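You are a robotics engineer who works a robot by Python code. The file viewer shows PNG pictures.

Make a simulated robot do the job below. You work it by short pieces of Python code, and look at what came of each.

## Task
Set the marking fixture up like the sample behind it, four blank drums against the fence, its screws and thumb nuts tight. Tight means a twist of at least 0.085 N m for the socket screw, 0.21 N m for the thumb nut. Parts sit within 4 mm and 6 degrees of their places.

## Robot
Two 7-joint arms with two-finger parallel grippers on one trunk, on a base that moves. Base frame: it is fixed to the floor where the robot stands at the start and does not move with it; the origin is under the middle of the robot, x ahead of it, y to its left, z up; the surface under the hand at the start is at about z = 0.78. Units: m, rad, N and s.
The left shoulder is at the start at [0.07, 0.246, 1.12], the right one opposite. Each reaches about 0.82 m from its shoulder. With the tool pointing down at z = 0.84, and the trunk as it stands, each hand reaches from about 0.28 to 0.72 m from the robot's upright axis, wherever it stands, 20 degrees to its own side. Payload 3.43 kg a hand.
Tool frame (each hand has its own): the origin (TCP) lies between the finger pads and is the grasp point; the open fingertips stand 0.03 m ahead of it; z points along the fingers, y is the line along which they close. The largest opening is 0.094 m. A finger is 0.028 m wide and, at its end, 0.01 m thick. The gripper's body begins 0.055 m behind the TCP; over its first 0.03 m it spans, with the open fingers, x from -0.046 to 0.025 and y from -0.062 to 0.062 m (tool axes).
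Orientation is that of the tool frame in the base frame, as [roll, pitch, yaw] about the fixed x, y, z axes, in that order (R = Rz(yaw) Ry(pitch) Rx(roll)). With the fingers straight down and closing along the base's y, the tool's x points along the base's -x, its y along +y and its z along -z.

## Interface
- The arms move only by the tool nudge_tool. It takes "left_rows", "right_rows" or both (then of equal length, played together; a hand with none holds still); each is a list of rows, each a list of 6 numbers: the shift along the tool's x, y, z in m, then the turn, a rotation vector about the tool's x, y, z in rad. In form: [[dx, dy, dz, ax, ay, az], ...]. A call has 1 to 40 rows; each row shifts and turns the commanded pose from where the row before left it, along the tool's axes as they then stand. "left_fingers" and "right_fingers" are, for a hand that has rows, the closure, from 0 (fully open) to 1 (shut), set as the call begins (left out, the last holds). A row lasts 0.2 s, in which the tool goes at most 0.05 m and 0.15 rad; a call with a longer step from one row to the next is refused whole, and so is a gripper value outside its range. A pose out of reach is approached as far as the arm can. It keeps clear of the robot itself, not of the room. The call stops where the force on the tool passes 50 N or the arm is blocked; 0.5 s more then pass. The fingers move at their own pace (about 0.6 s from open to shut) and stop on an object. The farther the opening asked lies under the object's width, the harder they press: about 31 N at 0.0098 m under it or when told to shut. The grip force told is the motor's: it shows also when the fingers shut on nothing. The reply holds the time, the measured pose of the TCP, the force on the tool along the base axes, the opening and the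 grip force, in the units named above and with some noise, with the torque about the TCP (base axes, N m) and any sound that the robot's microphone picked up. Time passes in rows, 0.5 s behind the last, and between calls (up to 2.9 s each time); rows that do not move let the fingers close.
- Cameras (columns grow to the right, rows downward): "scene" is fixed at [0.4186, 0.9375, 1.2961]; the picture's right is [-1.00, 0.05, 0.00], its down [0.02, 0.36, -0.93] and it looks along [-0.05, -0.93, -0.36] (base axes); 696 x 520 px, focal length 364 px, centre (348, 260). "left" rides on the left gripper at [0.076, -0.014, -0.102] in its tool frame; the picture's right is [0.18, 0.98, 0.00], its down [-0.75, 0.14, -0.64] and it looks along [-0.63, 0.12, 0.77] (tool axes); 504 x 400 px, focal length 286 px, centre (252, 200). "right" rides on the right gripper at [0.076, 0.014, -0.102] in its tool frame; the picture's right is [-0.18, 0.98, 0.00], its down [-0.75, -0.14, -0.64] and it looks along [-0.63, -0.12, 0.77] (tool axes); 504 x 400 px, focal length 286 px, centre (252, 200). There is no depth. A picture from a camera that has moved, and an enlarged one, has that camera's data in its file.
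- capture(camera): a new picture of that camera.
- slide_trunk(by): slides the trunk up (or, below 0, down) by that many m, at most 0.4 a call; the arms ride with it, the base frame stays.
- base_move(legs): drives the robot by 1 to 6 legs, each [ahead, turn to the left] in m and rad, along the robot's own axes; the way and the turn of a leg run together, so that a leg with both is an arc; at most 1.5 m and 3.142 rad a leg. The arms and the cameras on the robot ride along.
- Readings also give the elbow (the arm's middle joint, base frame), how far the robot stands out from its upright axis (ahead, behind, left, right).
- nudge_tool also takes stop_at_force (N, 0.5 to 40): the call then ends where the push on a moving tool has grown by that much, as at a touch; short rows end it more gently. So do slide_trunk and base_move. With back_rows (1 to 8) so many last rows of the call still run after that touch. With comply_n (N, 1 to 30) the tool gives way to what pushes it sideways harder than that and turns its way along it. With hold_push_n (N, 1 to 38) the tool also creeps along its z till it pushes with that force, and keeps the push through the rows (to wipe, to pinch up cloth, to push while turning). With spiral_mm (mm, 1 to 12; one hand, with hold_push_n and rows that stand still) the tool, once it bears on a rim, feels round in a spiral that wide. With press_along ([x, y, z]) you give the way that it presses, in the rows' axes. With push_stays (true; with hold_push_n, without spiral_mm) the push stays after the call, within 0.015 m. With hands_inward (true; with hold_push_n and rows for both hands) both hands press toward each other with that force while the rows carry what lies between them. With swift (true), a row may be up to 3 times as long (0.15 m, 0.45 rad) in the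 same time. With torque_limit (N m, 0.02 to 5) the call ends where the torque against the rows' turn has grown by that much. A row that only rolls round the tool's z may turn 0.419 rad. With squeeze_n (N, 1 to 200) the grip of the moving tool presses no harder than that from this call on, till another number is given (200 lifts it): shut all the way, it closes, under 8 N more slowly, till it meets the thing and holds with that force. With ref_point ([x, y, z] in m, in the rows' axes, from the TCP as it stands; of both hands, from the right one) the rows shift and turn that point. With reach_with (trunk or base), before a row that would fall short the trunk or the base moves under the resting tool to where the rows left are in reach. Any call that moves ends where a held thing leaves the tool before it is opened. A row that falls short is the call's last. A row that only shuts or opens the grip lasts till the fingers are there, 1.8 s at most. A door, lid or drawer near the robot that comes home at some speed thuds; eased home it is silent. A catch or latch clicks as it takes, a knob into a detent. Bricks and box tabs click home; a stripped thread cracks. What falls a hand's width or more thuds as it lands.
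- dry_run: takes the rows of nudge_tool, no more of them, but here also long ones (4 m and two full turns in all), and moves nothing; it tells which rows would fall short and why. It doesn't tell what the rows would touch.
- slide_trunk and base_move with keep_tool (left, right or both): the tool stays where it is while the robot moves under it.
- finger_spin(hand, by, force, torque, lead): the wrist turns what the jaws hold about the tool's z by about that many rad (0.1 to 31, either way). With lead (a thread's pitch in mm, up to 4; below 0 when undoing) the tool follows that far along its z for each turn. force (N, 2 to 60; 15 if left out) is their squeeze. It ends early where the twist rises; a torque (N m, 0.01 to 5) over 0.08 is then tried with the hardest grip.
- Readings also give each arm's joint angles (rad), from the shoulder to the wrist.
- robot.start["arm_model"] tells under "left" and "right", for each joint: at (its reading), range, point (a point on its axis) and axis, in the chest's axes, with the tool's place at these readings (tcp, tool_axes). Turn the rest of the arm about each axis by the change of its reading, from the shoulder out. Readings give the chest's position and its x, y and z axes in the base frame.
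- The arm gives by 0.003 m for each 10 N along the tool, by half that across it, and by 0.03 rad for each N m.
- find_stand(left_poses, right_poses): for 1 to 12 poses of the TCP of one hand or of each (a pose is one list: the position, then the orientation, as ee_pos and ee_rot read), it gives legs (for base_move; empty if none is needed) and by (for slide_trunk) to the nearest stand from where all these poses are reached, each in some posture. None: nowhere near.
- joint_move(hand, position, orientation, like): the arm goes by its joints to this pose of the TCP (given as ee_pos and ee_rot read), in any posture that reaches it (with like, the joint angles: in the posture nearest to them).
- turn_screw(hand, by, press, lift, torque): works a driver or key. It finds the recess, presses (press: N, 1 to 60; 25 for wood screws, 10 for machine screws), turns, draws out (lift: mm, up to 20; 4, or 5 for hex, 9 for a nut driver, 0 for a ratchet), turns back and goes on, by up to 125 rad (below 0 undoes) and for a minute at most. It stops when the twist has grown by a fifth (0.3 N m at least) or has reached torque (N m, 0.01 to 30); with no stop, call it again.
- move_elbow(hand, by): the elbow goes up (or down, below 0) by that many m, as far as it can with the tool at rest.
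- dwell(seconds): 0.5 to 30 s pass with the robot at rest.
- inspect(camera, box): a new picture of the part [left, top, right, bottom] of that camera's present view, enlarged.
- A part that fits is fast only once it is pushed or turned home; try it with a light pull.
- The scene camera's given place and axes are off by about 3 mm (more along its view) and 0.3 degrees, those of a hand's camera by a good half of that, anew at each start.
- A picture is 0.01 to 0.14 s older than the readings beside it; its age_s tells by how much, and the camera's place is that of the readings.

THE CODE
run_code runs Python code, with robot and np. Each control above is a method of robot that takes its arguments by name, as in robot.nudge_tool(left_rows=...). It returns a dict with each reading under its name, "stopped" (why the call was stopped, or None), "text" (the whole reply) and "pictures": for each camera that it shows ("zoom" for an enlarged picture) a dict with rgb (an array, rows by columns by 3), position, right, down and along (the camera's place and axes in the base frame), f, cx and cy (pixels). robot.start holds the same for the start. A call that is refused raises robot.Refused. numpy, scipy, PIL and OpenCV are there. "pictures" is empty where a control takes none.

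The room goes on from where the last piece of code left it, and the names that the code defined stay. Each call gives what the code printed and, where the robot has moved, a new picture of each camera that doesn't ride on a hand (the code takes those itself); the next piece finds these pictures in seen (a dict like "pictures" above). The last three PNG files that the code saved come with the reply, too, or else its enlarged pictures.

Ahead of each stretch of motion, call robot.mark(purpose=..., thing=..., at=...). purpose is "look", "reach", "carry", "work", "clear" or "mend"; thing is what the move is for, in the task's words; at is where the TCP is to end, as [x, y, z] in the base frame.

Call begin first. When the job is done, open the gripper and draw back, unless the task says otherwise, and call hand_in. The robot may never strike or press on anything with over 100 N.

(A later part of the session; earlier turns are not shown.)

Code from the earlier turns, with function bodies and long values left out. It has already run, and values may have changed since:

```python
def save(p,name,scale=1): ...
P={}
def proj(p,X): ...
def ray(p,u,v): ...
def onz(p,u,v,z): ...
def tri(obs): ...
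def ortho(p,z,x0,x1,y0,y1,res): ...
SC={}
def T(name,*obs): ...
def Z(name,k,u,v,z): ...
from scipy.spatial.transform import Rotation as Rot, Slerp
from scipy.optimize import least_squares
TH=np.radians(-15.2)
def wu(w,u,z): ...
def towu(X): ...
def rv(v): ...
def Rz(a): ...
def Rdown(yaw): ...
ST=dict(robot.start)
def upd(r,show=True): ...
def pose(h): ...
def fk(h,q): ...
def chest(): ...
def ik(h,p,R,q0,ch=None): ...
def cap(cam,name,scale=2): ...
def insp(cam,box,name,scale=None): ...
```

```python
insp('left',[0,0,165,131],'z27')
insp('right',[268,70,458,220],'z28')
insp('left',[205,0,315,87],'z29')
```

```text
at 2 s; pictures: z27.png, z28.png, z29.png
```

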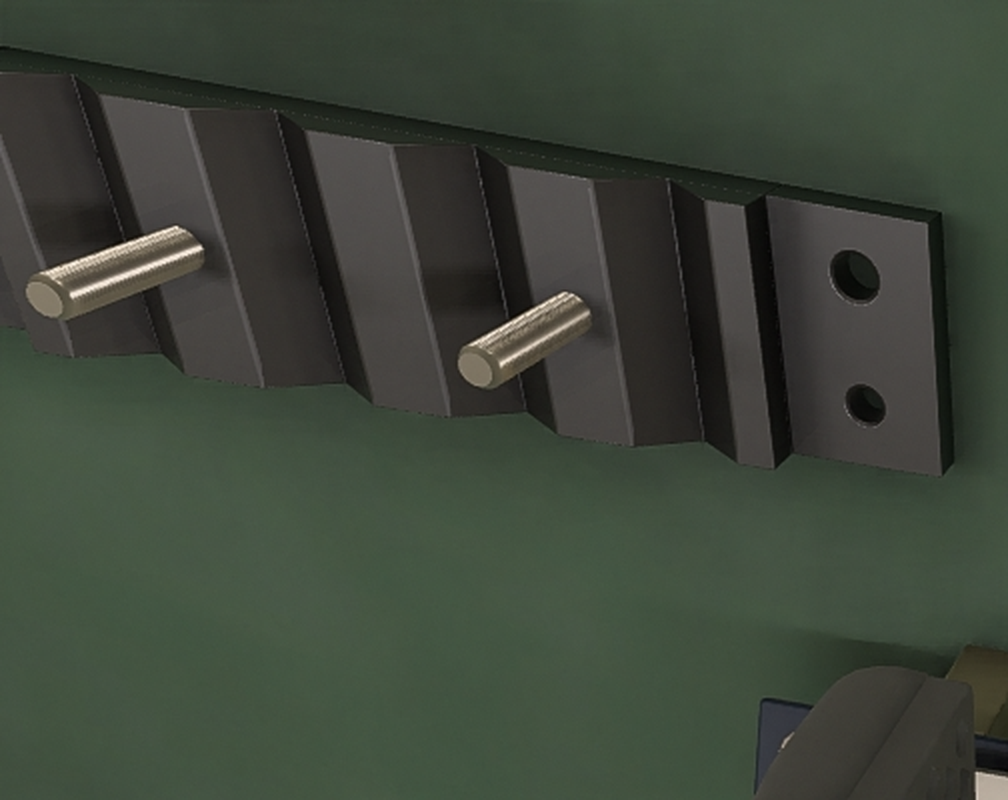

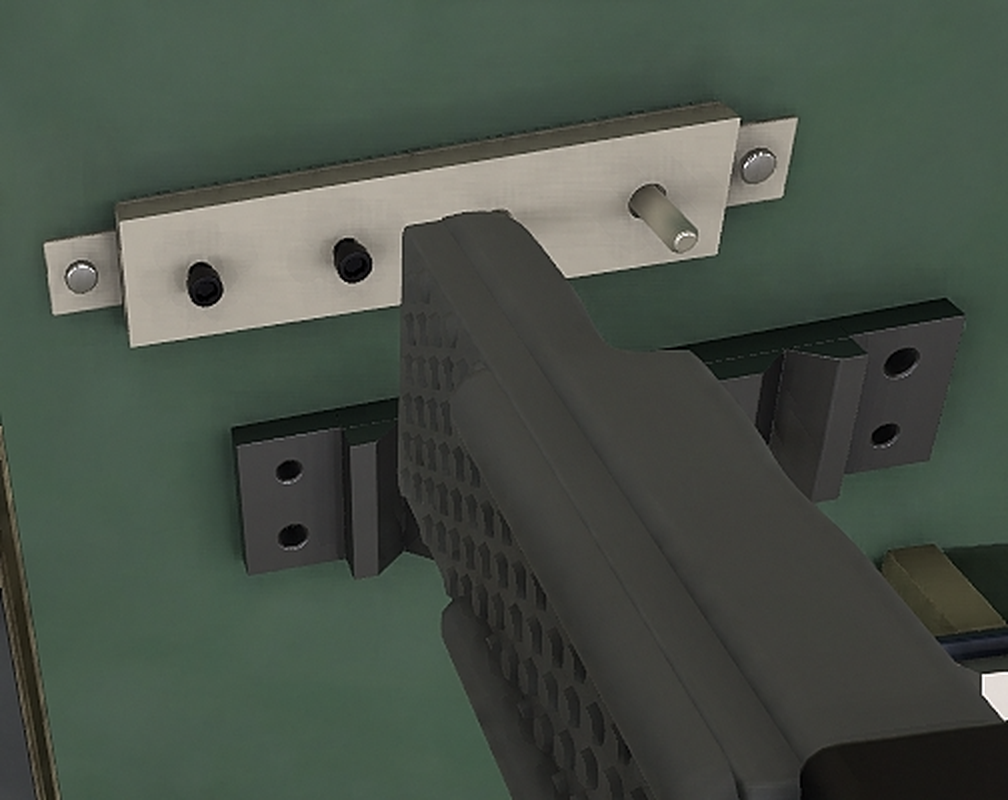

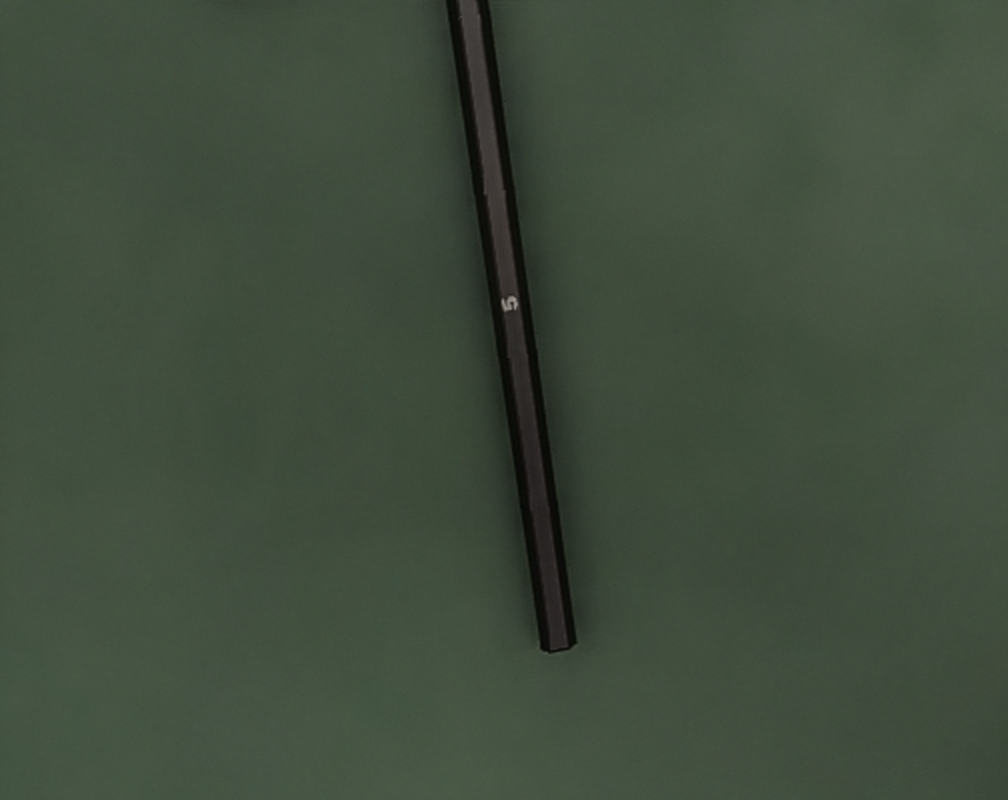

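```python
for k in ['l0','l1','r0','r1']:
    p,R=P[k]['tool']; C=np.stack([P[k]['right'],P[k]['down'],P[k]['along']],1)
    print(k,R.T@(P[k]['position']-p),Rot.from_matrix(R.T@C).as_rotvec())
OBS={}
def ob(name,*o): OBS.setdefault(name,[]).extend(o)
ob('Ls',('z2',513,590),('z6',766,298),('z12',963,264))
ob('Lb',('z2',588,599),('z6',793,226),('z12',994,218))
ob('Rb',('z2',744,370),('z6',176,12),('z16',714,734))
ob('Rs',('z2',809,376),('z12',640,186),('z16',863,749))
ob('pLF',('z2',664,641),('z6',892,153))
ob('pLB',('z2',384,607),('z6',790,412))
ob('pRF',('z2',918,365),('z12',624,112))
ob('fLB',('z2',441,452),('z6',667,396),('z12',938,352))
ob('fLF',('z2',471,455),('z6',672,366),('z12',949,335))
ob('fRF',('z2',664,290),('z6',174,141))
ob('fbLF',('z2',481,556),('z6',695,331),('z12',910,296))
ob('bLb',('z2',342,321),('z6',82,467),('z5',860,432),('z27',855,277),('z28',902,362))
ob('bLs',('z2',280,316),('z6',86,523),('z5',843,486),('z27',865,405),('z28',885,435),('z23',454,93))
ob('bRs',('z5',311,408),('z28',289,471),('z17',630,692))
ob('bRb',('z5',311,464),('z28',292,536))
ob('bLF',('z2',355,338),('z6',127,455),('z5',914,405),('z27',927,224),('z28',965,316))
ob('bLFb',('z2',357,364),('z6',144,442),('z5',908,383),('z27',942,212),('z28',947,298))
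ob('bLB',('z2',232,329),('z6',131,561),('z5',880,513),('z27',942,475),('z28',931,460),('z23',523,130))
ob('bRF',('z2',583,157),('z5',265,378),('z28',235,446),('z17',497,604),('z16',350,252))
ob('bRB',('z5',264,488),('z28',248,574))
ob('studL',('z2',364,139),('z27',476,369))
ob('studR',('z2',448,83),('z5',477,565),('z27',43,299),('z16',43,83))
ob('pin1',('z5',659,317),('z28',686,240),('z16',368,326))
ob('pin2',('z5',519,306),('z16',468,252))
ob('pin1b',('z5',650,259),('z28',647,201),('z16',377,470))
ob('pin2b',('z5',514,249),('z16',477,393))
ob('scr1',('z17',816,283),('z28',354,265),('z16',567,260))
ob('scr2',('z17',423,254),('z28',206,291),('z16',656,190))
ob('stepT',('z2',391,279),('z5',823,426),('z6',10,433),('z27',746,205),('z28',867,354))
ob('hLF',('z5',731,212),('z28',740,119),('z16',430,522))
ob('hLB',('z5',708,315),('z28',718,255),('z16',224,505))
ob('hRF',('z5',168,169),('z28',119,222),('z17',227,19),('z16',796,222))
ob('hRB',('z5',169,277),('z28',131,347),('z17',229,319))
ob('nut',('z18',513,349),('z9',642,258))
ob('bar1',('z4',403,217),('z9',375,379))
ob('bar2',('z4',283,306),('z9',477,446))
ob('barc1',('z4',474,182),('z9',333,329))
ob('barc2',('z4',439,174),('z9',311,359))
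ob('barc3',('z4',199,350),('z9',512,487))
ob('dA',('z3',639,125),('z13',689,493),('z20',328,453),('z26',355,401))
ob('dB',('z3',538,278),('z13',902,503),('z20',823,362),('z26',222,596))
ob('dC',('z3',415,243),('z20',653,557),('z26',66,550))
ob('keyS',('z2',381,466),('z6',393,412))
ob('keyT',('z2',97,522),('z29',558,647),('z26',797,442))
ob('samLF',('z15',591,700),('z19',911,322),('z20',84,617))
ob('samLB',('z15',67,407),('z19',843,619))
ob('samPin',('z15',634,295),('z19',793,434))
ob('samScr',('z15',469,244),('z19',768,524))
CAL={c:np.zeros(6) for c in ['scene','left','right']}
def key_of(k): return (P[k]['cam'],)+tuple(np.round(P[k]['position'],5))
POSE_ERR={}
def camof(k,cal=None,pe=None):
    p=P[k];cal=CAL[p['cam']] if cal is None else cal
    C=np.stack([p['right'],p['down'],p['along']],1);u_,_,v_=np.linalg.svd(C);C=u_@v_
    if pe is None: pe=POSE_ERR.get(key_of(k),np.zeros(6))
    pos=p['position']+C@cal[:3]+pe[:3];C=rv(pe[3:])@C@rv(cal[3:])
    s=SC[k]
    return dict(position=pos,right=C[:,0],down=C[:,1],along=C[:,2],f=p['f']*s,cx=p['cx']*s,cy=p['cy']*s,rgb=p['rgb'])
PT={}
def BA(show=True,sp=0.0003,sr=0.0005):
    names=[n for n in OBS if len({key_of(o[0]) for o in OBS[n]})>1]
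    keys=sorted({key_of(o[0]) for n in names for o in OBS[n] if P[o[0]]['cam']!='scene'})
    cams=['scene','left','right']
    X0=[tri([(camof(k),u,v) for k,u,v in OBS[n]])[0] for n in names]
    x0=np.r_[np.concatenate([CAL[c] for c in cams]),np.concatenate([POSE_ERR.get(k,np.zeros(6)) for k in keys]),np.ravel(X0)]
    ims=sorted({o[0] for n in names for o in OBS[n]})
    by={k:[(i,o[1],o[2]) for i,n in enumerate(names) for o in OBS[n] if o[0]==k] for k in ims}
    by={k:(np.array([a[0] for a in v]),np.array([a[1:] for a in v],float)) for k,v in by.items()}
    nk=len(keys)
    def f(x):
        cal=dict(zip(cams,x[:18].reshape(3,6)));pe=x[18:18+6*nk].reshape(nk,6);X=x[18+6*nk:].reshape(-1,3);out=[]
        for k in ims:
            kk=key_of(k);c=camof(k,cal[P[k]['cam']],pe[keys.index(kk)] if kk in keys else np.zeros(6))
            idx,uv=by[k];d=np.linalg.norm(X[idx]-c['position'],axis=1)
            sig=np.sqrt(1.0+(0.00008*c['f']/d)**2)
            out.append(((proj(c,X[idx])-uv)/sig[:,None]).ravel())
        out.append(cal['scene']/np.r_[0.003,0.003,0.006,[0.005]*3])
        for c in cams[1:]: out.append(cal[c]/np.r_[0.0015,0.0015,0.003,[0.003]*3])
        out.append((pe/np.r_[[sp]*3,[sr]*3]).ravel())
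        return np.concatenate(out)
    s=least_squares(f,x0,x_scale=1e-3,loss='soft_l1',f_scale=2.0)
    x=s.x
    for i,c in enumerate(cams): CAL[c]=x[6*i:6*i+6]
    for i,k in enumerate(keys): POSE_ERR[k]=x[18+6*i:24+6*i]
    for n,X in zip(names,x[18+6*nk:].reshape(-1,3)): PT[n]=X
    cov=np.linalg.inv(s.jac.T@s.jac);sd=np.sqrt(np.diag(cov))
    print('rms',np.sqrt(np.mean(s.fun**2)))
    for i,c in enumerate(cams): print(c,(CAL[c]*1000).round(2),'sd',(sd[6*i:6*i+6]*1000).round(2))
    if show:
        for i,k in enumerate(keys): print(k[0],np.array(k[1:]).round(3),(POSE_ERR[k]*1000).round(2))
        for i,n in enumerate(names):
            if show is True or n in show:
                print(n,(towu(PT[n])*1000).round(1),'sd',(sd[18+6*nk+3*i:21+6*nk+3*i]*1000).round(1),[round(float(np.linalg.norm(proj(camof(k),PT[n])-[u,v])),1) for k,u,v in OBS[n]])
BA()
```

```text
l0 [ 0.0766 -0.0127 -0.103 ] [-0.5804 -0.4845  1.3257]
l1 [ 0.0768 -0.0123 -0.1024] [-0.5803 -0.4817  1.3246]
r0 [ 0.0759  0.0148 -0.1038] [-0.5051 -0.6104  1.6726]
r1 [ 0.0742  0.0146 -0.1013] [-0.5064 -0.6092  1.677 ]
rms 0.6309570215071264
scene [ 1.37  3.91  4.63  4.48  3.29 -5.03] sd [2.15 2.49 3.54 1.95 1.56 2.41]
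left [-0.91  0.89 -2.91 -1.96  2.66  3.11] sd [1.28 1.24 1.94 2.21 1.9  1.52]
right [ 1.43 -0.26  0.06  0.19  1.51  1.55] sd [1.21 1.17 1.77 1.94 1.99 1.63]
left [0.511 0.011 1.205] [-0.33  0.15 -0.23  0.17  0.49  0.12]
left [ 0.687 -0.149  1.204] [ 0.27 -0.28  0.28 -0.19 -0.49 -0.14]
right [ 0.346 -0.375  1.213] [ 0.24 -0.12  0.2   0.31 -0.55 -1.06]
right [ 0.428 -0.478  1.213] [-0.17  0.24 -0.21 -0.1   0.61  1.04]
Ls [630.  130.9 804.8] sd [1.7 1.5 2.1] [0.9, 0.6, 0.5]
Lb [604.1 131.2 804.6] sd [1.7 1.5 2.1] [1.1, 1.0, 1.3]
Rb [627.9 -54.7 805.1] sd [1.6 1.3 2.2] [0.3, 0.4, 0.4]
Rs [601.7 -54.2 805.2] sd [1.6 1.3 2.2] [1.0, 1.2, 0.1]
pLF [569.2 152.8 805. ] sd [1.7 1.5 2.1] [0.9, 0.8]
pLB [664.2 152.1 805.5] sd [1.8 1.5 2.1] [0.4, 0.4]
pRF [567.  -75.  804.4] sd [1.5 1.3 2.2] [0.6, 0.7]
fLB [661.1 112.4 842.1] sd [1.7 1.4 2.1] [0.1, 0.2, 0.3]
fLF [650.8 111.5 841.8] sd [1.7 1.4 2.1] [0.8, 1.0, 0.9]
fRF [649.4 -36.6 842.1] sd [1.6 1.4 2.2] [1.0, 0.7]
fbLF [650.4 112.4 806.2] sd [1.7 1.5 2.1] [0.6, 1.7, 1.6]
bLb [811.5 -90.9 793.5] sd [1.9 1.3 2.3] [1.0, 0.9, 0.2, 0.1, 0.5]
bLs [837.6 -90.3 793.4] sd [2.  1.3 2.3] [1.8, 1.1, 0.5, 0.9, 0.3, 0.1]
bRs [ 814.8 -276.1  794.4] sd [2.2 1.3 2.8] [1.1, 0.4, 0.7]
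bRb [ 841.6 -275.5  792.9] sd [2.5 1.3 3.1] [0.7, 0.7]
bLF [798.6 -75.6 793.2] sd [1.9 1.3 2.3] [1.3, 0.6, 0.9, 0.4, 1.2]
bLFb [798.3 -75.3 782.2] sd [1.9 1.3 2.3] [1.1, 1.1, 0.5, 0.3, 0.7]
bLB [849.7 -74.  793.4] sd [2.  1.3 2.3] [0.9, 0.4, 0.7, 0.5, 0.9, 0.6]
bRF [ 803.  -292.1  793.6] sd [1.8 1.2 2.4] [0.6, 0.8, 1.7, 0.4, 0.3]
bRB [ 852.6 -291.1  795. ] sd [2.6 1.3 3.1] [0.0, 0.0]
studL [ 825.6 -145.3  849.6] sd [1.9 1.3 2.3] [0.4, 0.2]
studR [ 827.4 -221.4  849.3] sd [1.8 1.3 2.3] [0.6, 2.1, 1.6, 0.6]
pin1 [ 742.4 -174.7  824.4] sd [1.7 1.2 2.2] [0.6, 1.0, 0.3]
pin2 [ 741.7 -216.4  824.4] sd [1.7 1.2 2.3] [0.1, 0.0]
pin1b [ 742.8 -174.6  796.5] sd [1.7 1.2 2.3] [1.3, 0.4, 0.9]
pin2b [ 742.1 -216.6  796.3] sd [1.7 1.2 2.3] [0.5, 0.3]
scr1 [ 741.4 -258.3  808.6] sd [1.7 1.2 2.4] [1.2, 2.7, 0.3]
scr2 [ 740.7 -300.   808.9] sd [1.7 1.2 2.4] [0.5, 0.8, 0.1]
stepT [ 799.1 -108.4  805. ] sd [1.9 1.2 2.3] [1.1, 0.9, 0.3, 1.7, 0.7]
hLF [ 722.9 -152.9  796.6] sd [1.7 1.2 2.3] [0.9, 2.4, 0.9]
hLB [ 762.7 -152.7  796.5] sd [1.8 1.2 2.3] [0.7, 1.9, 1.5]
hRF [ 720.9 -321.7  796.4] sd [1.7 1.2 2.5] [0.8, 1.0, 0.3, 0.3]
hRB [ 759.6 -322.   798.2] sd [1.9 1.2 2.7] [0.5, 0.0, 0.3]
nut [540.7 365.  796.2] sd [1.8 2.  2.1] [0.2, 0.8]
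bar1 [656.5 278.8 792.9] sd [1.9 1.8 2.2] [0.1, 0.1]
bar2 [667.5 353.8 793. ] sd [2.  1.9 2.2] [0.4, 0.6]
barc1 [640.8 244.2 793.3] sd [1.9 1.7 2.2] [0.1, 0.1]
barc2 [660.6 241.2 793.4] sd [1.9 1.7 2.2] [0.7, 0.8]
barc3 [682.  389.3 793. ] sd [2.  2.  2.2] [0.7, 1.1]
dA [848.8 200.7 848.9] sd [2.1 1.6 2.1] [1.3, 0.5, 0.5, 1.3]
dB [810.2 296.3 848.7] sd [2.1 1.8 2.1] [0.9, 0.6, 0.5, 0.8]
dC [859.9 284.9 848.6] sd [2.2 1.8 2.1] [0.0, 0.3, 0.3]
keyS [740.8  13.3 784.5] sd [1.9 1.4 2.2] [0.4, 0.4]
keyT [814.7  77.5 783.9] sd [2.  1.4 2.2] [0.6, 0.1, 0.4]
samLF [902.4 163.4 841.8] sd [2.2 1.6 2.1] [0.5, 0.5, 0.4]
samLB [981.6 162.3 879.2] sd [2.3 1.6 2.1] [0.2, 0.4]
samPin [913.7 127.5 889.3] sd [2.1 1.5 2.1] [0.0, 0.0]
samScr [940.  127.4 894.8] sd [2.2 1.5 2.1] [0.9, 2.2]
at 2 s; pictures: none, as the robot has not moved
```

```python
from scipy.interpolate import CubicSpline, PchipInterpolator
from scipy.spatial.transform import RotationSpline
def dense(poses,blend=0.5,n=600):
    # polyline through poses with rounded corners
    ps=np.array([p for p,R in poses]);Rs=Rot.from_matrix(np.array([R for p,R in poses]))
    m=len(poses)-1
    L=np.array([max(np.linalg.norm(ps[i+1]-ps[i]),(Rs[i].inv()*Rs[i+1]).magnitude()/3,1e-6) for i in range(m)])
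    s=np.r_[0,np.cumsum(L)];t=np.linspace(0,s[-1],n)
    sl=Slerp(s,Rs)
    lin=lambda t:np.stack([np.interp(t,s,ps[:,k]) for k in range(3)],-1)
    Pp=lin(t);Q=sl(t).as_quat()
    for i in range(1,m):
        d=blend*min(L[i-1],L[i]);a,b=s[i]-d,s[i]+d
        idx=np.where((t>a)&(t<b))[0]
        if len(idx)==0: continue
        x=((t[idx]-a)/(b-a))[:,None]
        Pp[idx]=(1-x)**2*lin(np.array([a]))+2*x*(1-x)*ps[i]+x**2*lin(np.array([min(b,s[-1])]))
        qa,qm,qb=sl([max(a,0),s[i],min(b,s[-1])]).as_quat()
        qa=qa*np.sign(qa@qm);qb=qb*np.sign(qb@qm)
        q=(1-x)**2*qa+2*x*(1-x)*qm+x**2*qb;Q[idx]=q/np.linalg.norm(q,axis=1)[:,None]
    return Pp,Rot.from_quat(Q)
def nrows(poses,v=0.04,wv=0.13,blend=0.5):
    Pp,Q=dense(poses,blend)
    c=np.maximum(np.linalg.norm(np.diff(Pp,axis=0),axis=1)/v,(Q[:-1].inv()*Q[1:]).magnitude()/wv)
    return int(np.ceil(c.sum()+2))
def plan(poses,v=0.04,wv=0.13,N=None,blend=0.5):
    Pp,Q=dense(poses,blend)
    c=np.r_[0,np.cumsum(np.maximum(np.linalg.norm(np.diff(Pp,axis=0),axis=1)/v,(Q[:-1].inv()*Q[1:]).magnitude()/wv)+1e-9)]
    N=N or int(np.ceil(c[-1]+2))
    w=np.array([min(1,(i+1)/3,(N-i)/3) for i in range(N)]);cs=np.r_[0,np.cumsum(w)]/w.sum()*c[-1]
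    cs=np.clip(cs,0,c[-1])
    pp=np.stack([np.interp(cs,c,Pp[:,k]) for k in range(3)],-1);qq=Slerp(c,Q)(cs)
    return pp,qq
def torows(pp,qq):
    return [list(map(float,np.r_[qq[i].inv().apply(pp[i+1]-pp[i]),(qq[i].inv()*qq[i+1]).as_rotvec()])) for i in range(len(pp)-1)]
MOUNT={}
MS={'left':[],'right':[]}
for k in ['l0','l1','r0','r1']:
    p,R=P[k]['tool']; C=np.stack([P[k]['right'],P[k]['down'],P[k]['along']],1)
    MS[P[k]['cam']].append(np.r_[R.T@(P[k]['position']-p),Rot.from_matrix(R.T@C).as_rotvec()])
def campose(h):
    p=robot.capture(camera=h)['pictures'][h];C=np.stack([p['right'],p['down'],p['along']],1);return p['position'],Rot.from_matrix(C).as_matrix()
def logmount(h):
    c,C=campose(h);p,R=pose(h);MS[h].append(np.r_[R.T@(c-p),Rot.from_matrix(R.T@C).as_rotvec()])
CMD={h:pose(h) for h in ['left','right']}
def short(r,hs=('left','right')):
    print('t',r.get('time'),'stopped',r.get('stopped'))
    for h in hs:
        p,R=pose(h);print(h,'wuz',(towu(p)*1000).round(1),'dCMD',(towu(p-CMD[h][0])*1000).round(1),(towu(Rot.from_matrix(R@CMD[h][1].T).as_rotvec())*1000).round(0),'F',towu(np.array(ST[h+'_ft_force'])).round(1),'T',towu(np.array(ST[h+'_torque'])).round(2),'w',ST[h+'_width'],'g',ST[h+'_finger_force'],'q',ST[h+'_joint angles'])
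    known=('time','left_','right_','trunk travel','robot x','stands out','chest')
    for l in r['text'].split('\n'):
        if not l.startswith(known): print('  >',l)
def move(left=None,right=None,lf=None,rf=None,v=0.04,wv=0.13,blend=0.5,dry=False,still=0,**kw):
    tg={h:[CMD[h]]+list(x) for h,x in (('left',left),('right',right)) if x is not None}
    N=max(nrows(x,v,wv,blend) for x in tg.values())
    a={h+'_rows':torows(*plan(x,v,wv,N,blend))+[[0.]*6]*still for h,x in tg.items()}
    if dry:
        print(N,robot.dry_run(**a)['text']);return
    if lf is not None:a['left_fingers']=float(lf)
    if rf is not None:a['right_fingers']=float(rf)
    r=upd(robot.nudge_tool(**a,**kw),False)
    for h,x in tg.items(): CMD[h]=x[-1]
    short(r,tg.keys())
    if r['stopped']:
        for h in tg: CMD[h]=pose(h)
    for h in tg: logmount(h)
    return r
def L3(p): return [float(x) for x in p]
Rb=Rdown(TH+np.radians(1.1))
tR=(wu(.800,-.205,.975),Rb); tL=(wu(.68,.30,1.02),Rdown(TH))
move(left=[tL],right=[tR],dry=True)
robot.mark(purpose='reach',thing='V-block of the marking fixture',at=L3(wu(.8265,-.1833,.845)))
move(left=[tL],right=[tR])
cap('left','l2');cap('right','r2')
```

```text
10 every row is in reach
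t 4.7 stopped None
left wuz [ 682.   298.9 1019.6] dCMD [ 2.  -1.1 -0.4] [-3.  0. -3.] F [-0.2  0.6  0.3] T [ 0.01  0.   -0.04] w 0.094 g 0.1 q [2.777, 0.318, 0.126, 1.836, -0.086, -1.175, 0.555]
right wuz [ 802.6 -204.6  973.3] dCMD [ 2.6  0.4 -1.7] [-2.  3. -5.] F [-0.9  0.1 -1. ] T [-0.02  0.   -0.01] w 0.0943 g 0.0 q [2.304, -0.199, -0.206, 1.244, 0.684, -1.3, 0.206]
  > left joints allow a turn about the tool's z of: [4.363, -2.793]
  > right joints allow a turn about the tool's z of: [1.396, -4.014]
at 5 s; pictures: scene, l2.png, r2.png
```

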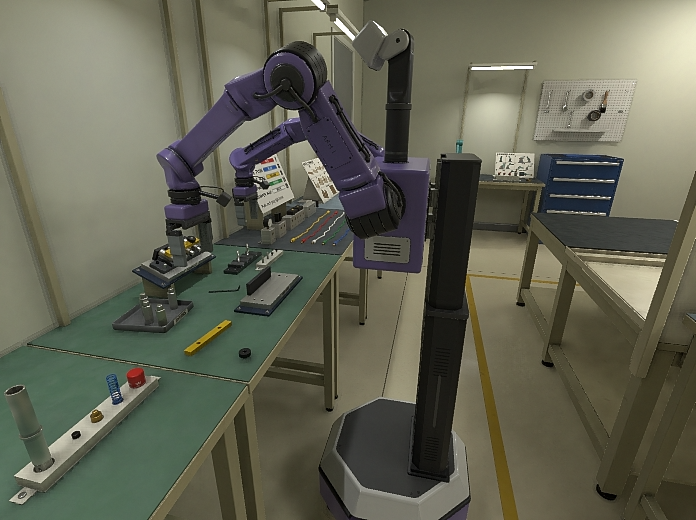

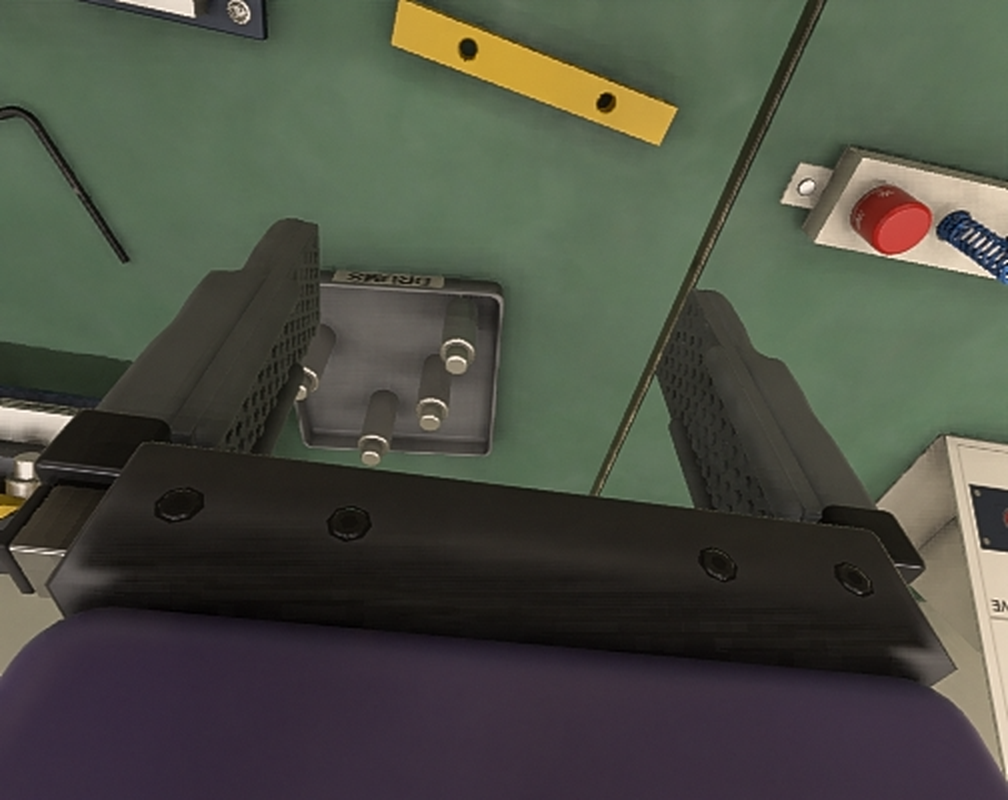

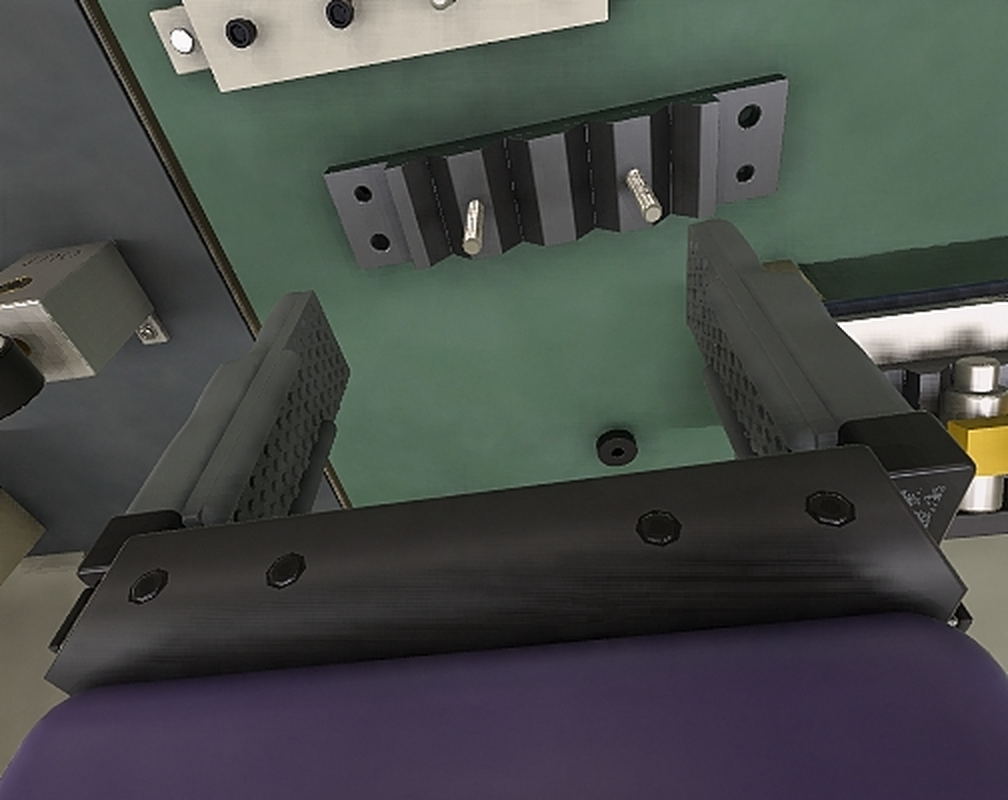

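```python
insp('right',[155,0,405,198],'z30')
insp('right',[270,194,350,257],'z31')
insp('right',[70,0,230,127],'z32')
```

```text
at 5 s; pictures: z30.png, z31.png, z32.png
```

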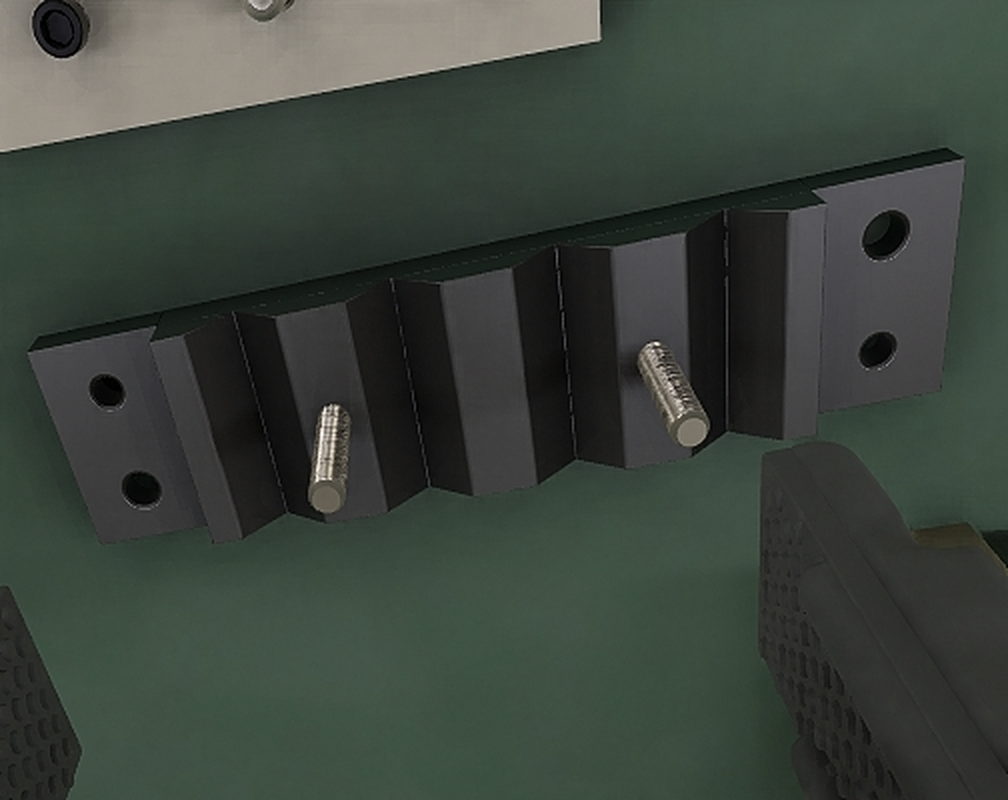

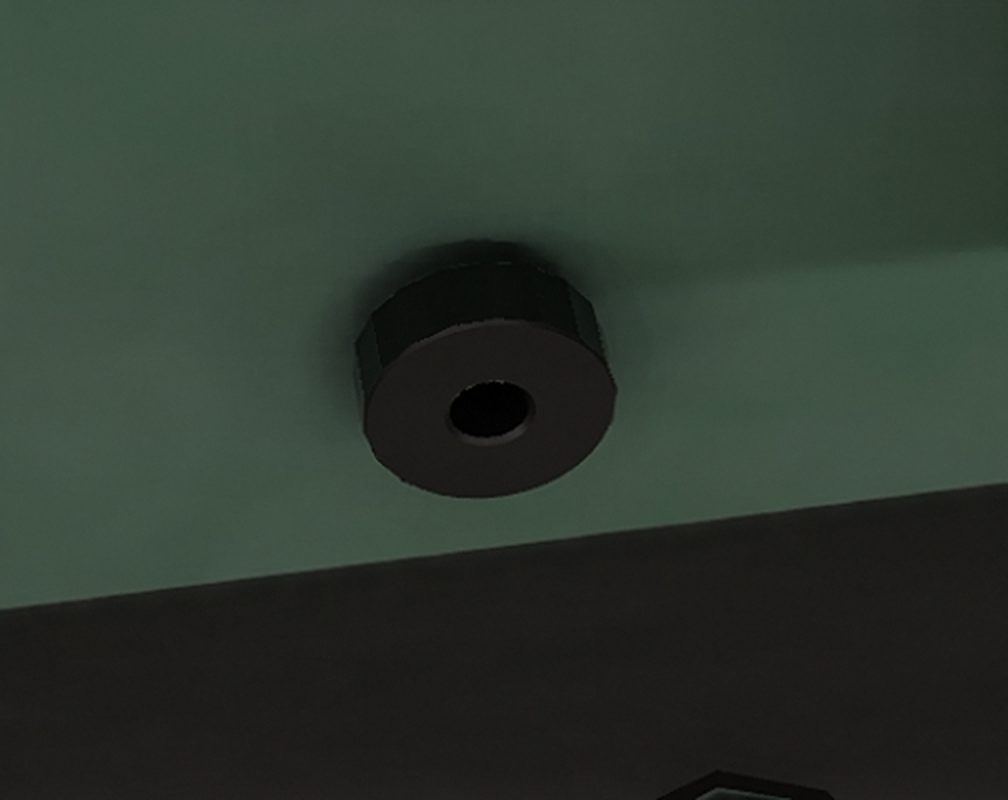

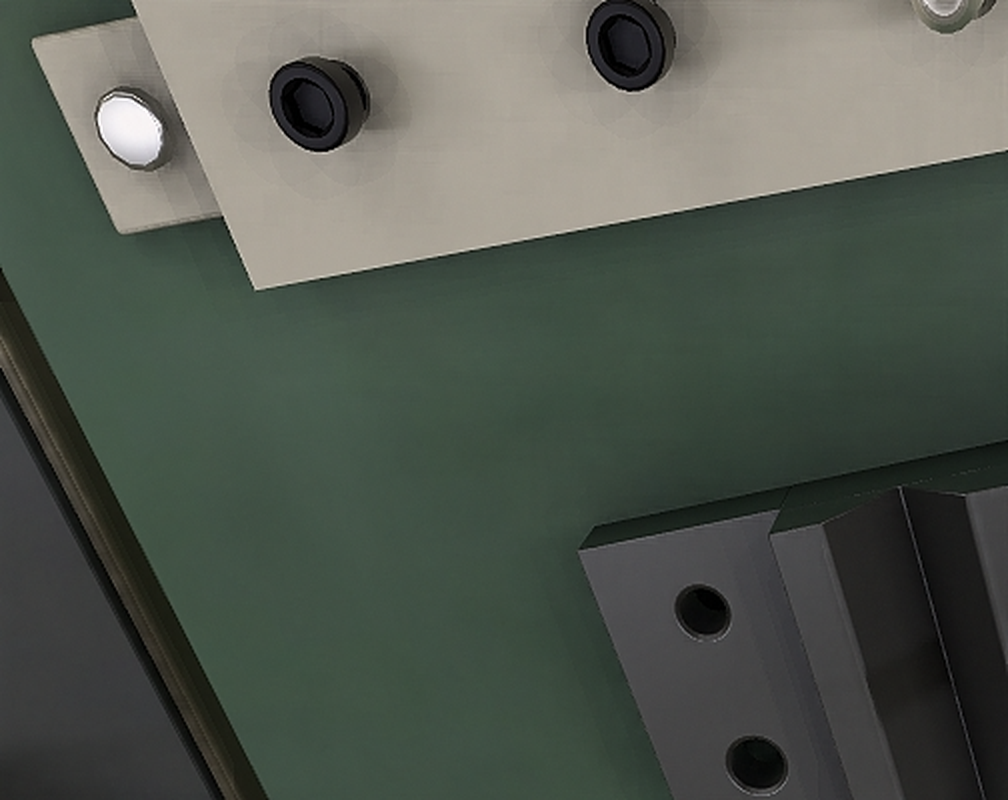

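```python
insp('left',[185,0,345,127],'z33')
insp('left',[0,0,180,143],'z34')
insp('left',[135,130,265,233],'z35')
```

```text
at 5 s; pictures: z33.png, z34.png, z35.png
```

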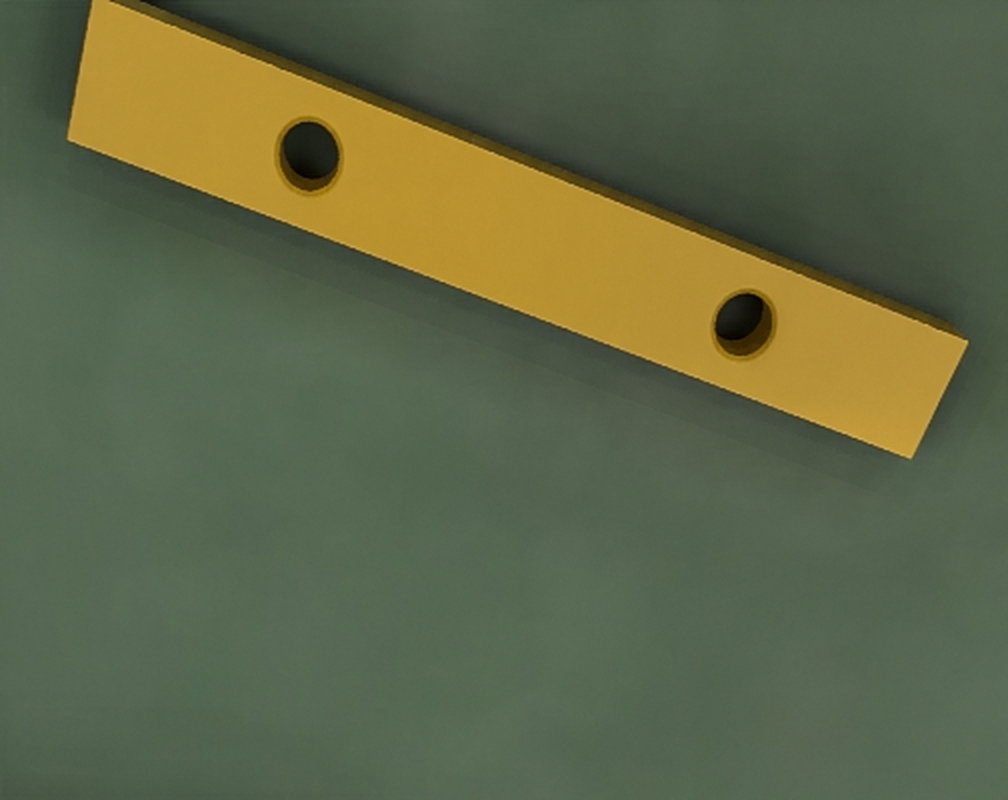

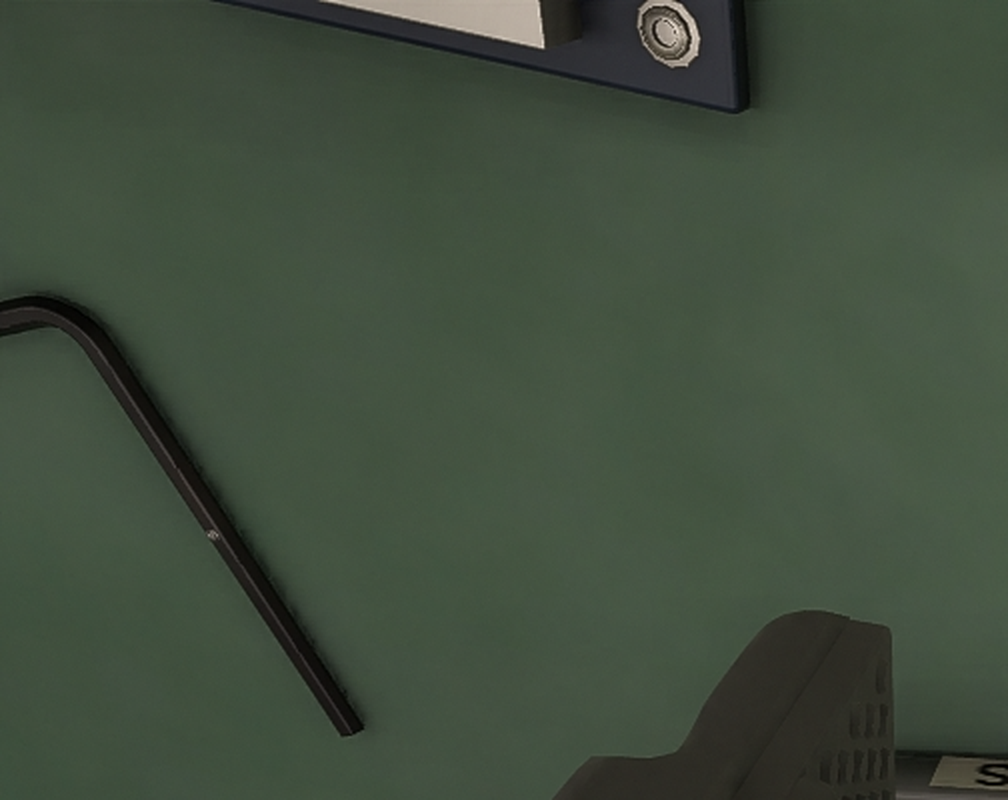

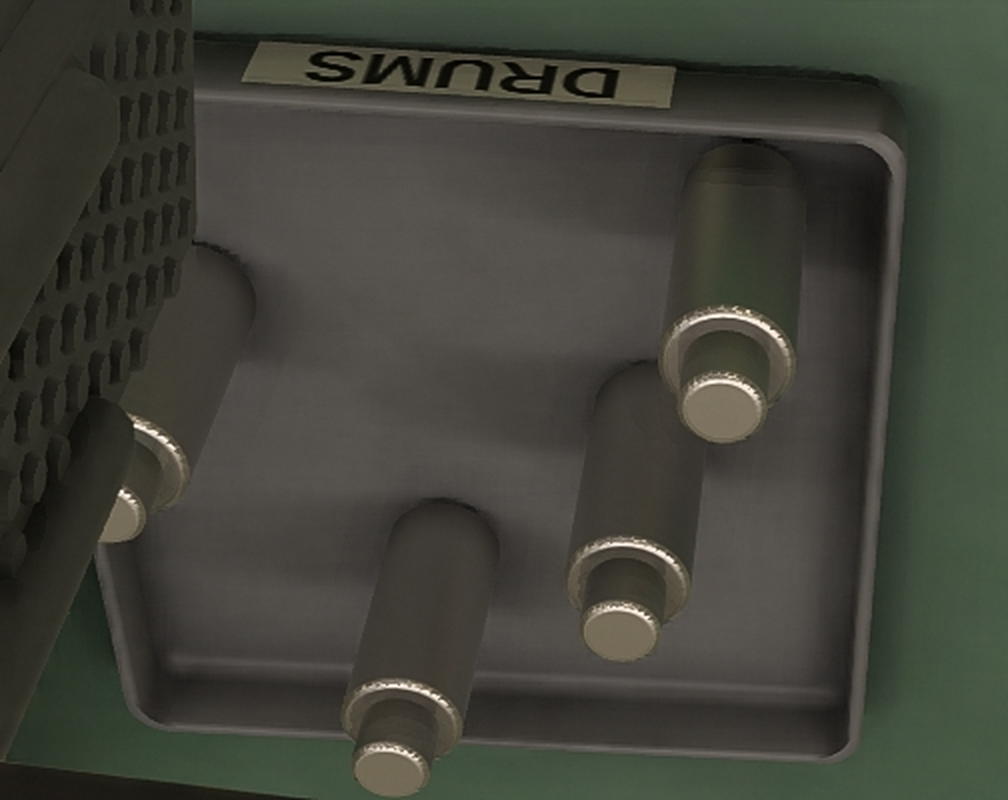

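```python
ob('bLb',('z30',885,235));ob('bLs',('z30',877,350));ob('bRs',('z30',107,391),('z32',703,613));ob('bRb',('z30',141,490),('z32',757,765))
ob('bLF',('z30',965,159));ob('bLFb',('z30',948,148));ob('bLB',('z30',941,391));ob('bRF',('z30',28,352),('z32',579,550));ob('bRB',('z30',103,544))
ob('studL',('z30',692,432));ob('studR',('z30',327,499));ob('stepT',('z30',827,204));ob('hLB',('z30',601,41));ob('hRB',('z32',256,290))
ob('scr1',('z32',625,44));ob('scr2',('z32',309,105))
ob('bar1',('z33',309,156));ob('bar2',('z33',744,324));ob('barc2',('z33',67,140));ob('barc3',('z33',912,460));ob('barc4',('z33',969,342),('z4',238,359))
ob('pLB',('z34',544,49));ob('keyT',('z34',353,733));ob('key5',('z34',212,536),('z29',509,304),('z2',236,508))
ob('dB',('z35',722,412));ob('dC',('z35',620,635));ob('dD',('z35',391,771),('z3',388,176),('z26',31,463))
ob('vbF',('z30',725,210),('z27',669,180),('z5',763,403));ob('vbB',('z30',727,431),('z27',703,440))
BA()
for k,uv in [('z31',(490,409))]:
    print('nut2',towu(onz(camof(k),*uv,PT['nut'][2])))
for h in MS: print(h,(np.array(MS[h])*1000).round(1))
```

```text
rms 0.6488660922091634
scene [ 1.29  1.07  4.4   1.32  2.75 -4.37] sd [1.87 2.04 2.09 1.44 1.24 1.81]
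left [-0.99  0.33 -1.65 -3.61  2.93  4.09] sd [1.1  1.06 1.58 1.84 1.45 1.33]
right [ 0.83 -0.09  0.63  0.78  2.29  2.74] sd [1.   1.06 1.53 1.33 1.32 1.37]
left [0.511 0.011 1.205] [-0.24  0.02 -0.08  0.03  0.22  0.1 ]
left [0.659 0.119 1.123] [-0.08  0.15 -0.47  0.07  0.22  0.16]
left [ 0.687 -0.149  1.204] [ 0.32 -0.29  0.75 -0.04 -0.6  -0.3 ]
right [ 0.346 -0.375  1.213] [ 0.31 -0.    0.08  0.62 -0.55 -1.22]
right [ 0.428 -0.478  1.213] [-0.13  0.17 -0.21 -0.27  0.62  1.1 ]
right [ 0.651 -0.375  1.077] [-0.12 -0.06  0.11 -0.03  0.06  0.02]
Ls [630.8 131.4 804.5] sd [1.1 1.1 1.6] [0.9, 0.5, 0.7]
Lb [604.9 131.8 804.3] sd [1.1 1.1 1.6] [1.0, 0.9, 1.4]
Rb [628.6 -54.  804.3] sd [1.1 1.1 1.6] [0.3, 0.7, 0.5]
Rs [602.5 -53.6 804.4] sd [1.1 1.1 1.5] [1.0, 1.3, 0.1]
pLF [570.1 153.3 804.7] sd [1.1 1.1 1.6] [1.2, 1.1]
pLB [665.1 152.3 805.2] sd [1.1 1.1 1.6] [0.5, 0.6, 0.3]
pRF [567.7 -74.5 803.5] sd [1.1 1.1 1.6] [0.7, 0.9]
fLB [661.8 112.9 841.7] sd [1.1 1.1 1.5] [0.1, 0.3, 0.3]
fLF [651.5 111.9 841.5] sd [1.1 1.1 1.5] [0.8, 1.0, 0.9]
fRF [650.1 -35.9 841.4] sd [1.1 1.1 1.6] [1.0, 0.7]
fbLF [651.2 113.  805.8] sd [1.1 1.1 1.6] [0.6, 1.7, 1.7]
bLb [812.5 -90.6 792.3] sd [1.1 1.  1.6] [1.0, 0.9, 0.2, 0.5, 0.7, 1.3]
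bLs [838.6 -90.  792.2] sd [1.1 1.  1.6] [1.9, 1.1, 0.5, 0.6, 0.3, 0.5, 1.2]
bRs [ 816.4 -276.1  792.2] sd [1.1 1.  1.7] [1.1, 0.4, 0.7, 0.9, 0.9]
bRb [ 842.7 -275.7  791.6] sd [1.1 1.  1.8] [1.1, 0.6, 0.8, 0.2]
bLF [799.6 -75.2 792.1] sd [1.1 1.  1.6] [1.4, 0.5, 1.1, 0.4, 1.4, 0.5]
bLFb [799.3 -74.8 781.1] sd [1.1 1.  1.6] [1.1, 1.2, 0.8, 0.3, 0.7, 0.6]
bLB [850.8 -73.7 792.3] sd [1.1 1.  1.6] [0.9, 0.6, 0.9, 0.9, 0.9, 0.6, 1.2]
bRF [ 804.1 -292.   791.8] sd [1.1 1.  1.7] [0.5, 0.6, 2.0, 0.3, 0.5, 0.4, 0.5]
bRB [ 856.1 -291.   790.9] sd [1.2 1.  1.8] [0.8, 0.7, 0.2]
studL [ 826.7 -145.2  848.2] sd [1.1 1.  1.6] [0.5, 0.3, 0.2]
studR [ 828.3 -221.2  848. ] sd [1.1 1.  1.6] [0.8, 1.4, 2.0, 0.7, 0.8]
pin1 [ 743.3 -174.4  823.1] sd [1.1 1.  1.6] [0.6, 0.9, 0.3]
pin2 [ 742.7 -216.2  822.9] sd [1.1 1.  1.6] [0.1, 0.1]
pin1b [ 743.8 -174.3  795.1] sd [1.1 1.  1.6] [1.4, 0.5, 0.9]
pin2b [ 743.2 -216.4  794.8] sd [1.1 1.  1.6] [0.6, 0.4]
scr1 [ 742.4 -258.2  806.9] sd [1.1 1.  1.6] [1.5, 2.6, 0.5, 0.3]
scr2 [ 741.7 -300.   807. ] sd [1.1 1.  1.6] [0.9, 0.8, 0.3, 0.7]
stepT [ 800.2 -108.   803.9] sd [1.1 1.  1.6] [1.2, 1.0, 0.7, 1.7, 1.2, 1.5]
hLF [ 723.9 -152.6  795.3] sd [1.1 1.  1.6] [0.9, 2.3, 0.8]
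hLB [ 763.8 -152.6  795.1] sd [1.1 1.  1.6] [1.0, 1.5, 2.1, 0.8]
hRF [ 722.  -321.8  794.5] sd [1.1 1.  1.7] [0.8, 0.6, 0.2, 0.5]
hRB [ 761.6 -322.2  795.1] sd [1.1 1.  1.7] [0.6, 0.8, 0.2, 0.2]
nut [541.7 365.1 796.2] sd [1.2 1.3 1.6] [0.2, 0.6]
bar1 [657.1 279.1 792.9] sd [1.2 1.1 1.6] [0.8, 0.5, 0.4]
bar2 [668.1 354.1 793. ] sd [1.2 1.2 1.6] [0.7, 1.1, 0.6]
barc1 [641.7 244.5 793.1] sd [1.2 1.2 1.6] [0.0, 0.0]
barc2 [661.6 241.3 793.2] sd [1.2 1.1 1.6] [0.7, 0.9, 0.2]
barc3 [683.5 389.3 793. ] sd [1.2 1.2 1.6] [1.1, 0.8, 0.3]
dA [849.8 200.9 848.7] sd [1.2 1.1 1.6] [1.4, 1.0, 0.5, 1.2]
dB [811.4 296.4 848.7] sd [1.2 1.1 1.6] [0.7, 1.2, 1.0, 1.0, 1.3]
dC [861.  285.2 848.7] sd [1.2 1.2 1.6] [0.2, 1.2, 0.1, 1.1]
keyS [741.6  13.9 783.8] sd [1.1 1.1 1.6] [0.4, 0.5]
keyT [815.7  78.  783.3] sd [1.1 1.1 1.6] [0.8, 0.3, 0.2, 0.6]
samLF [903.5 163.7 841.6] sd [1.2 1.1 1.6] [0.4, 0.4, 0.3]
samLB [982.7 162.6 879. ] sd [1.2 1.1 1.7] [0.1, 0.2]
samPin [914.6 127.8 889. ] sd [1.2 1.1 1.6] [0.1, 0.2]
samScr [941.  127.6 894.5] sd [1.2 1.1 1.6] [1.0, 2.4]
barc4 [663.8 392.  793.4] sd [1.2 1.2 1.6] [0.2, 0.5]
key5 [771.6  61.2 785.8] sd [1.1 1.  1.6] [0.9, 0.3, 0.7]
dD [901.2 248.5 848.6] sd [1.3 1.2 1.7] [0.1, 0.9, 0.6]
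vbF [ 800.8 -126.7  793.2] sd [1.1 1.  1.6] [1.1, 0.4, 1.1]
vbB [ 852.1 -125.8  793.4] sd [1.1 1.  1.7] [0.6, 0.5]
nut2 [ 1.0153 -0.16    0.7962]
left [[  76.6  -12.7 -103.  -580.4 -484.5 1325.7]
 [  76.8  -12.3 -102.4 -580.3 -481.7 1324.6]
 [  77.1  -11.6 -103.5 -581.5 -482.3 1325.3]]
right [[  75.9   14.8 -103.8 -505.1 -610.4 1672.6]
 [  74.2   14.6 -101.3 -506.4 -609.2 1677. ]
 [  76.1   14.6 -103.1 -505.  -607.2 1675.2]]
at 5 s; pictures: none, as the robot has not moved
```

```python
def mount(h):
    m=np.mean(MS[h],0);return m[:3],rv(m[3:])
def tool_from_cam(h,c,C):
    t,M=mount(h);R=C@M.T;return c-R@t,R
def est(h):
    p1,R1=pose(h);p2,R2=tool_from_cam(h,*campose(h))
    return (p1+p2)/2,Rot.from_matrix([R1,R2]).mean().as_matrix()
def sync(*hs):
    for h in hs: CMD[h]=est(h)
sync('left','right')
Rb=Rdown(TH+np.radians(1.22))
move(right=[(wu(.8275,-.1832,.925),Rb),(wu(.8275,-.1832,.845),Rb)],v=0.03)
cap('right','r3');insp('scene',[200,195,300,280],'z36')
print(towu(est('right')[0]))
```

```text
t 6.6 stopped None
right wuz [ 828.1 -184.4  844.7] dCMD [ 0.6 -1.2 -0.3] [3. 0. 2.] F [-0.1  0.5  0.7] T [-0.03  0.   -0.02] w 0.0943 g 0.1 q [1.965, -0.201, -0.202, 1.031, 0.63, -1.127, 0.199]
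  > right joints allow a turn about the tool's z of: [2.793, -3.84]
[ 0.8279 -0.1848  0.8448]
at 7 s; pictures: scene, r3.png, z36.png
```

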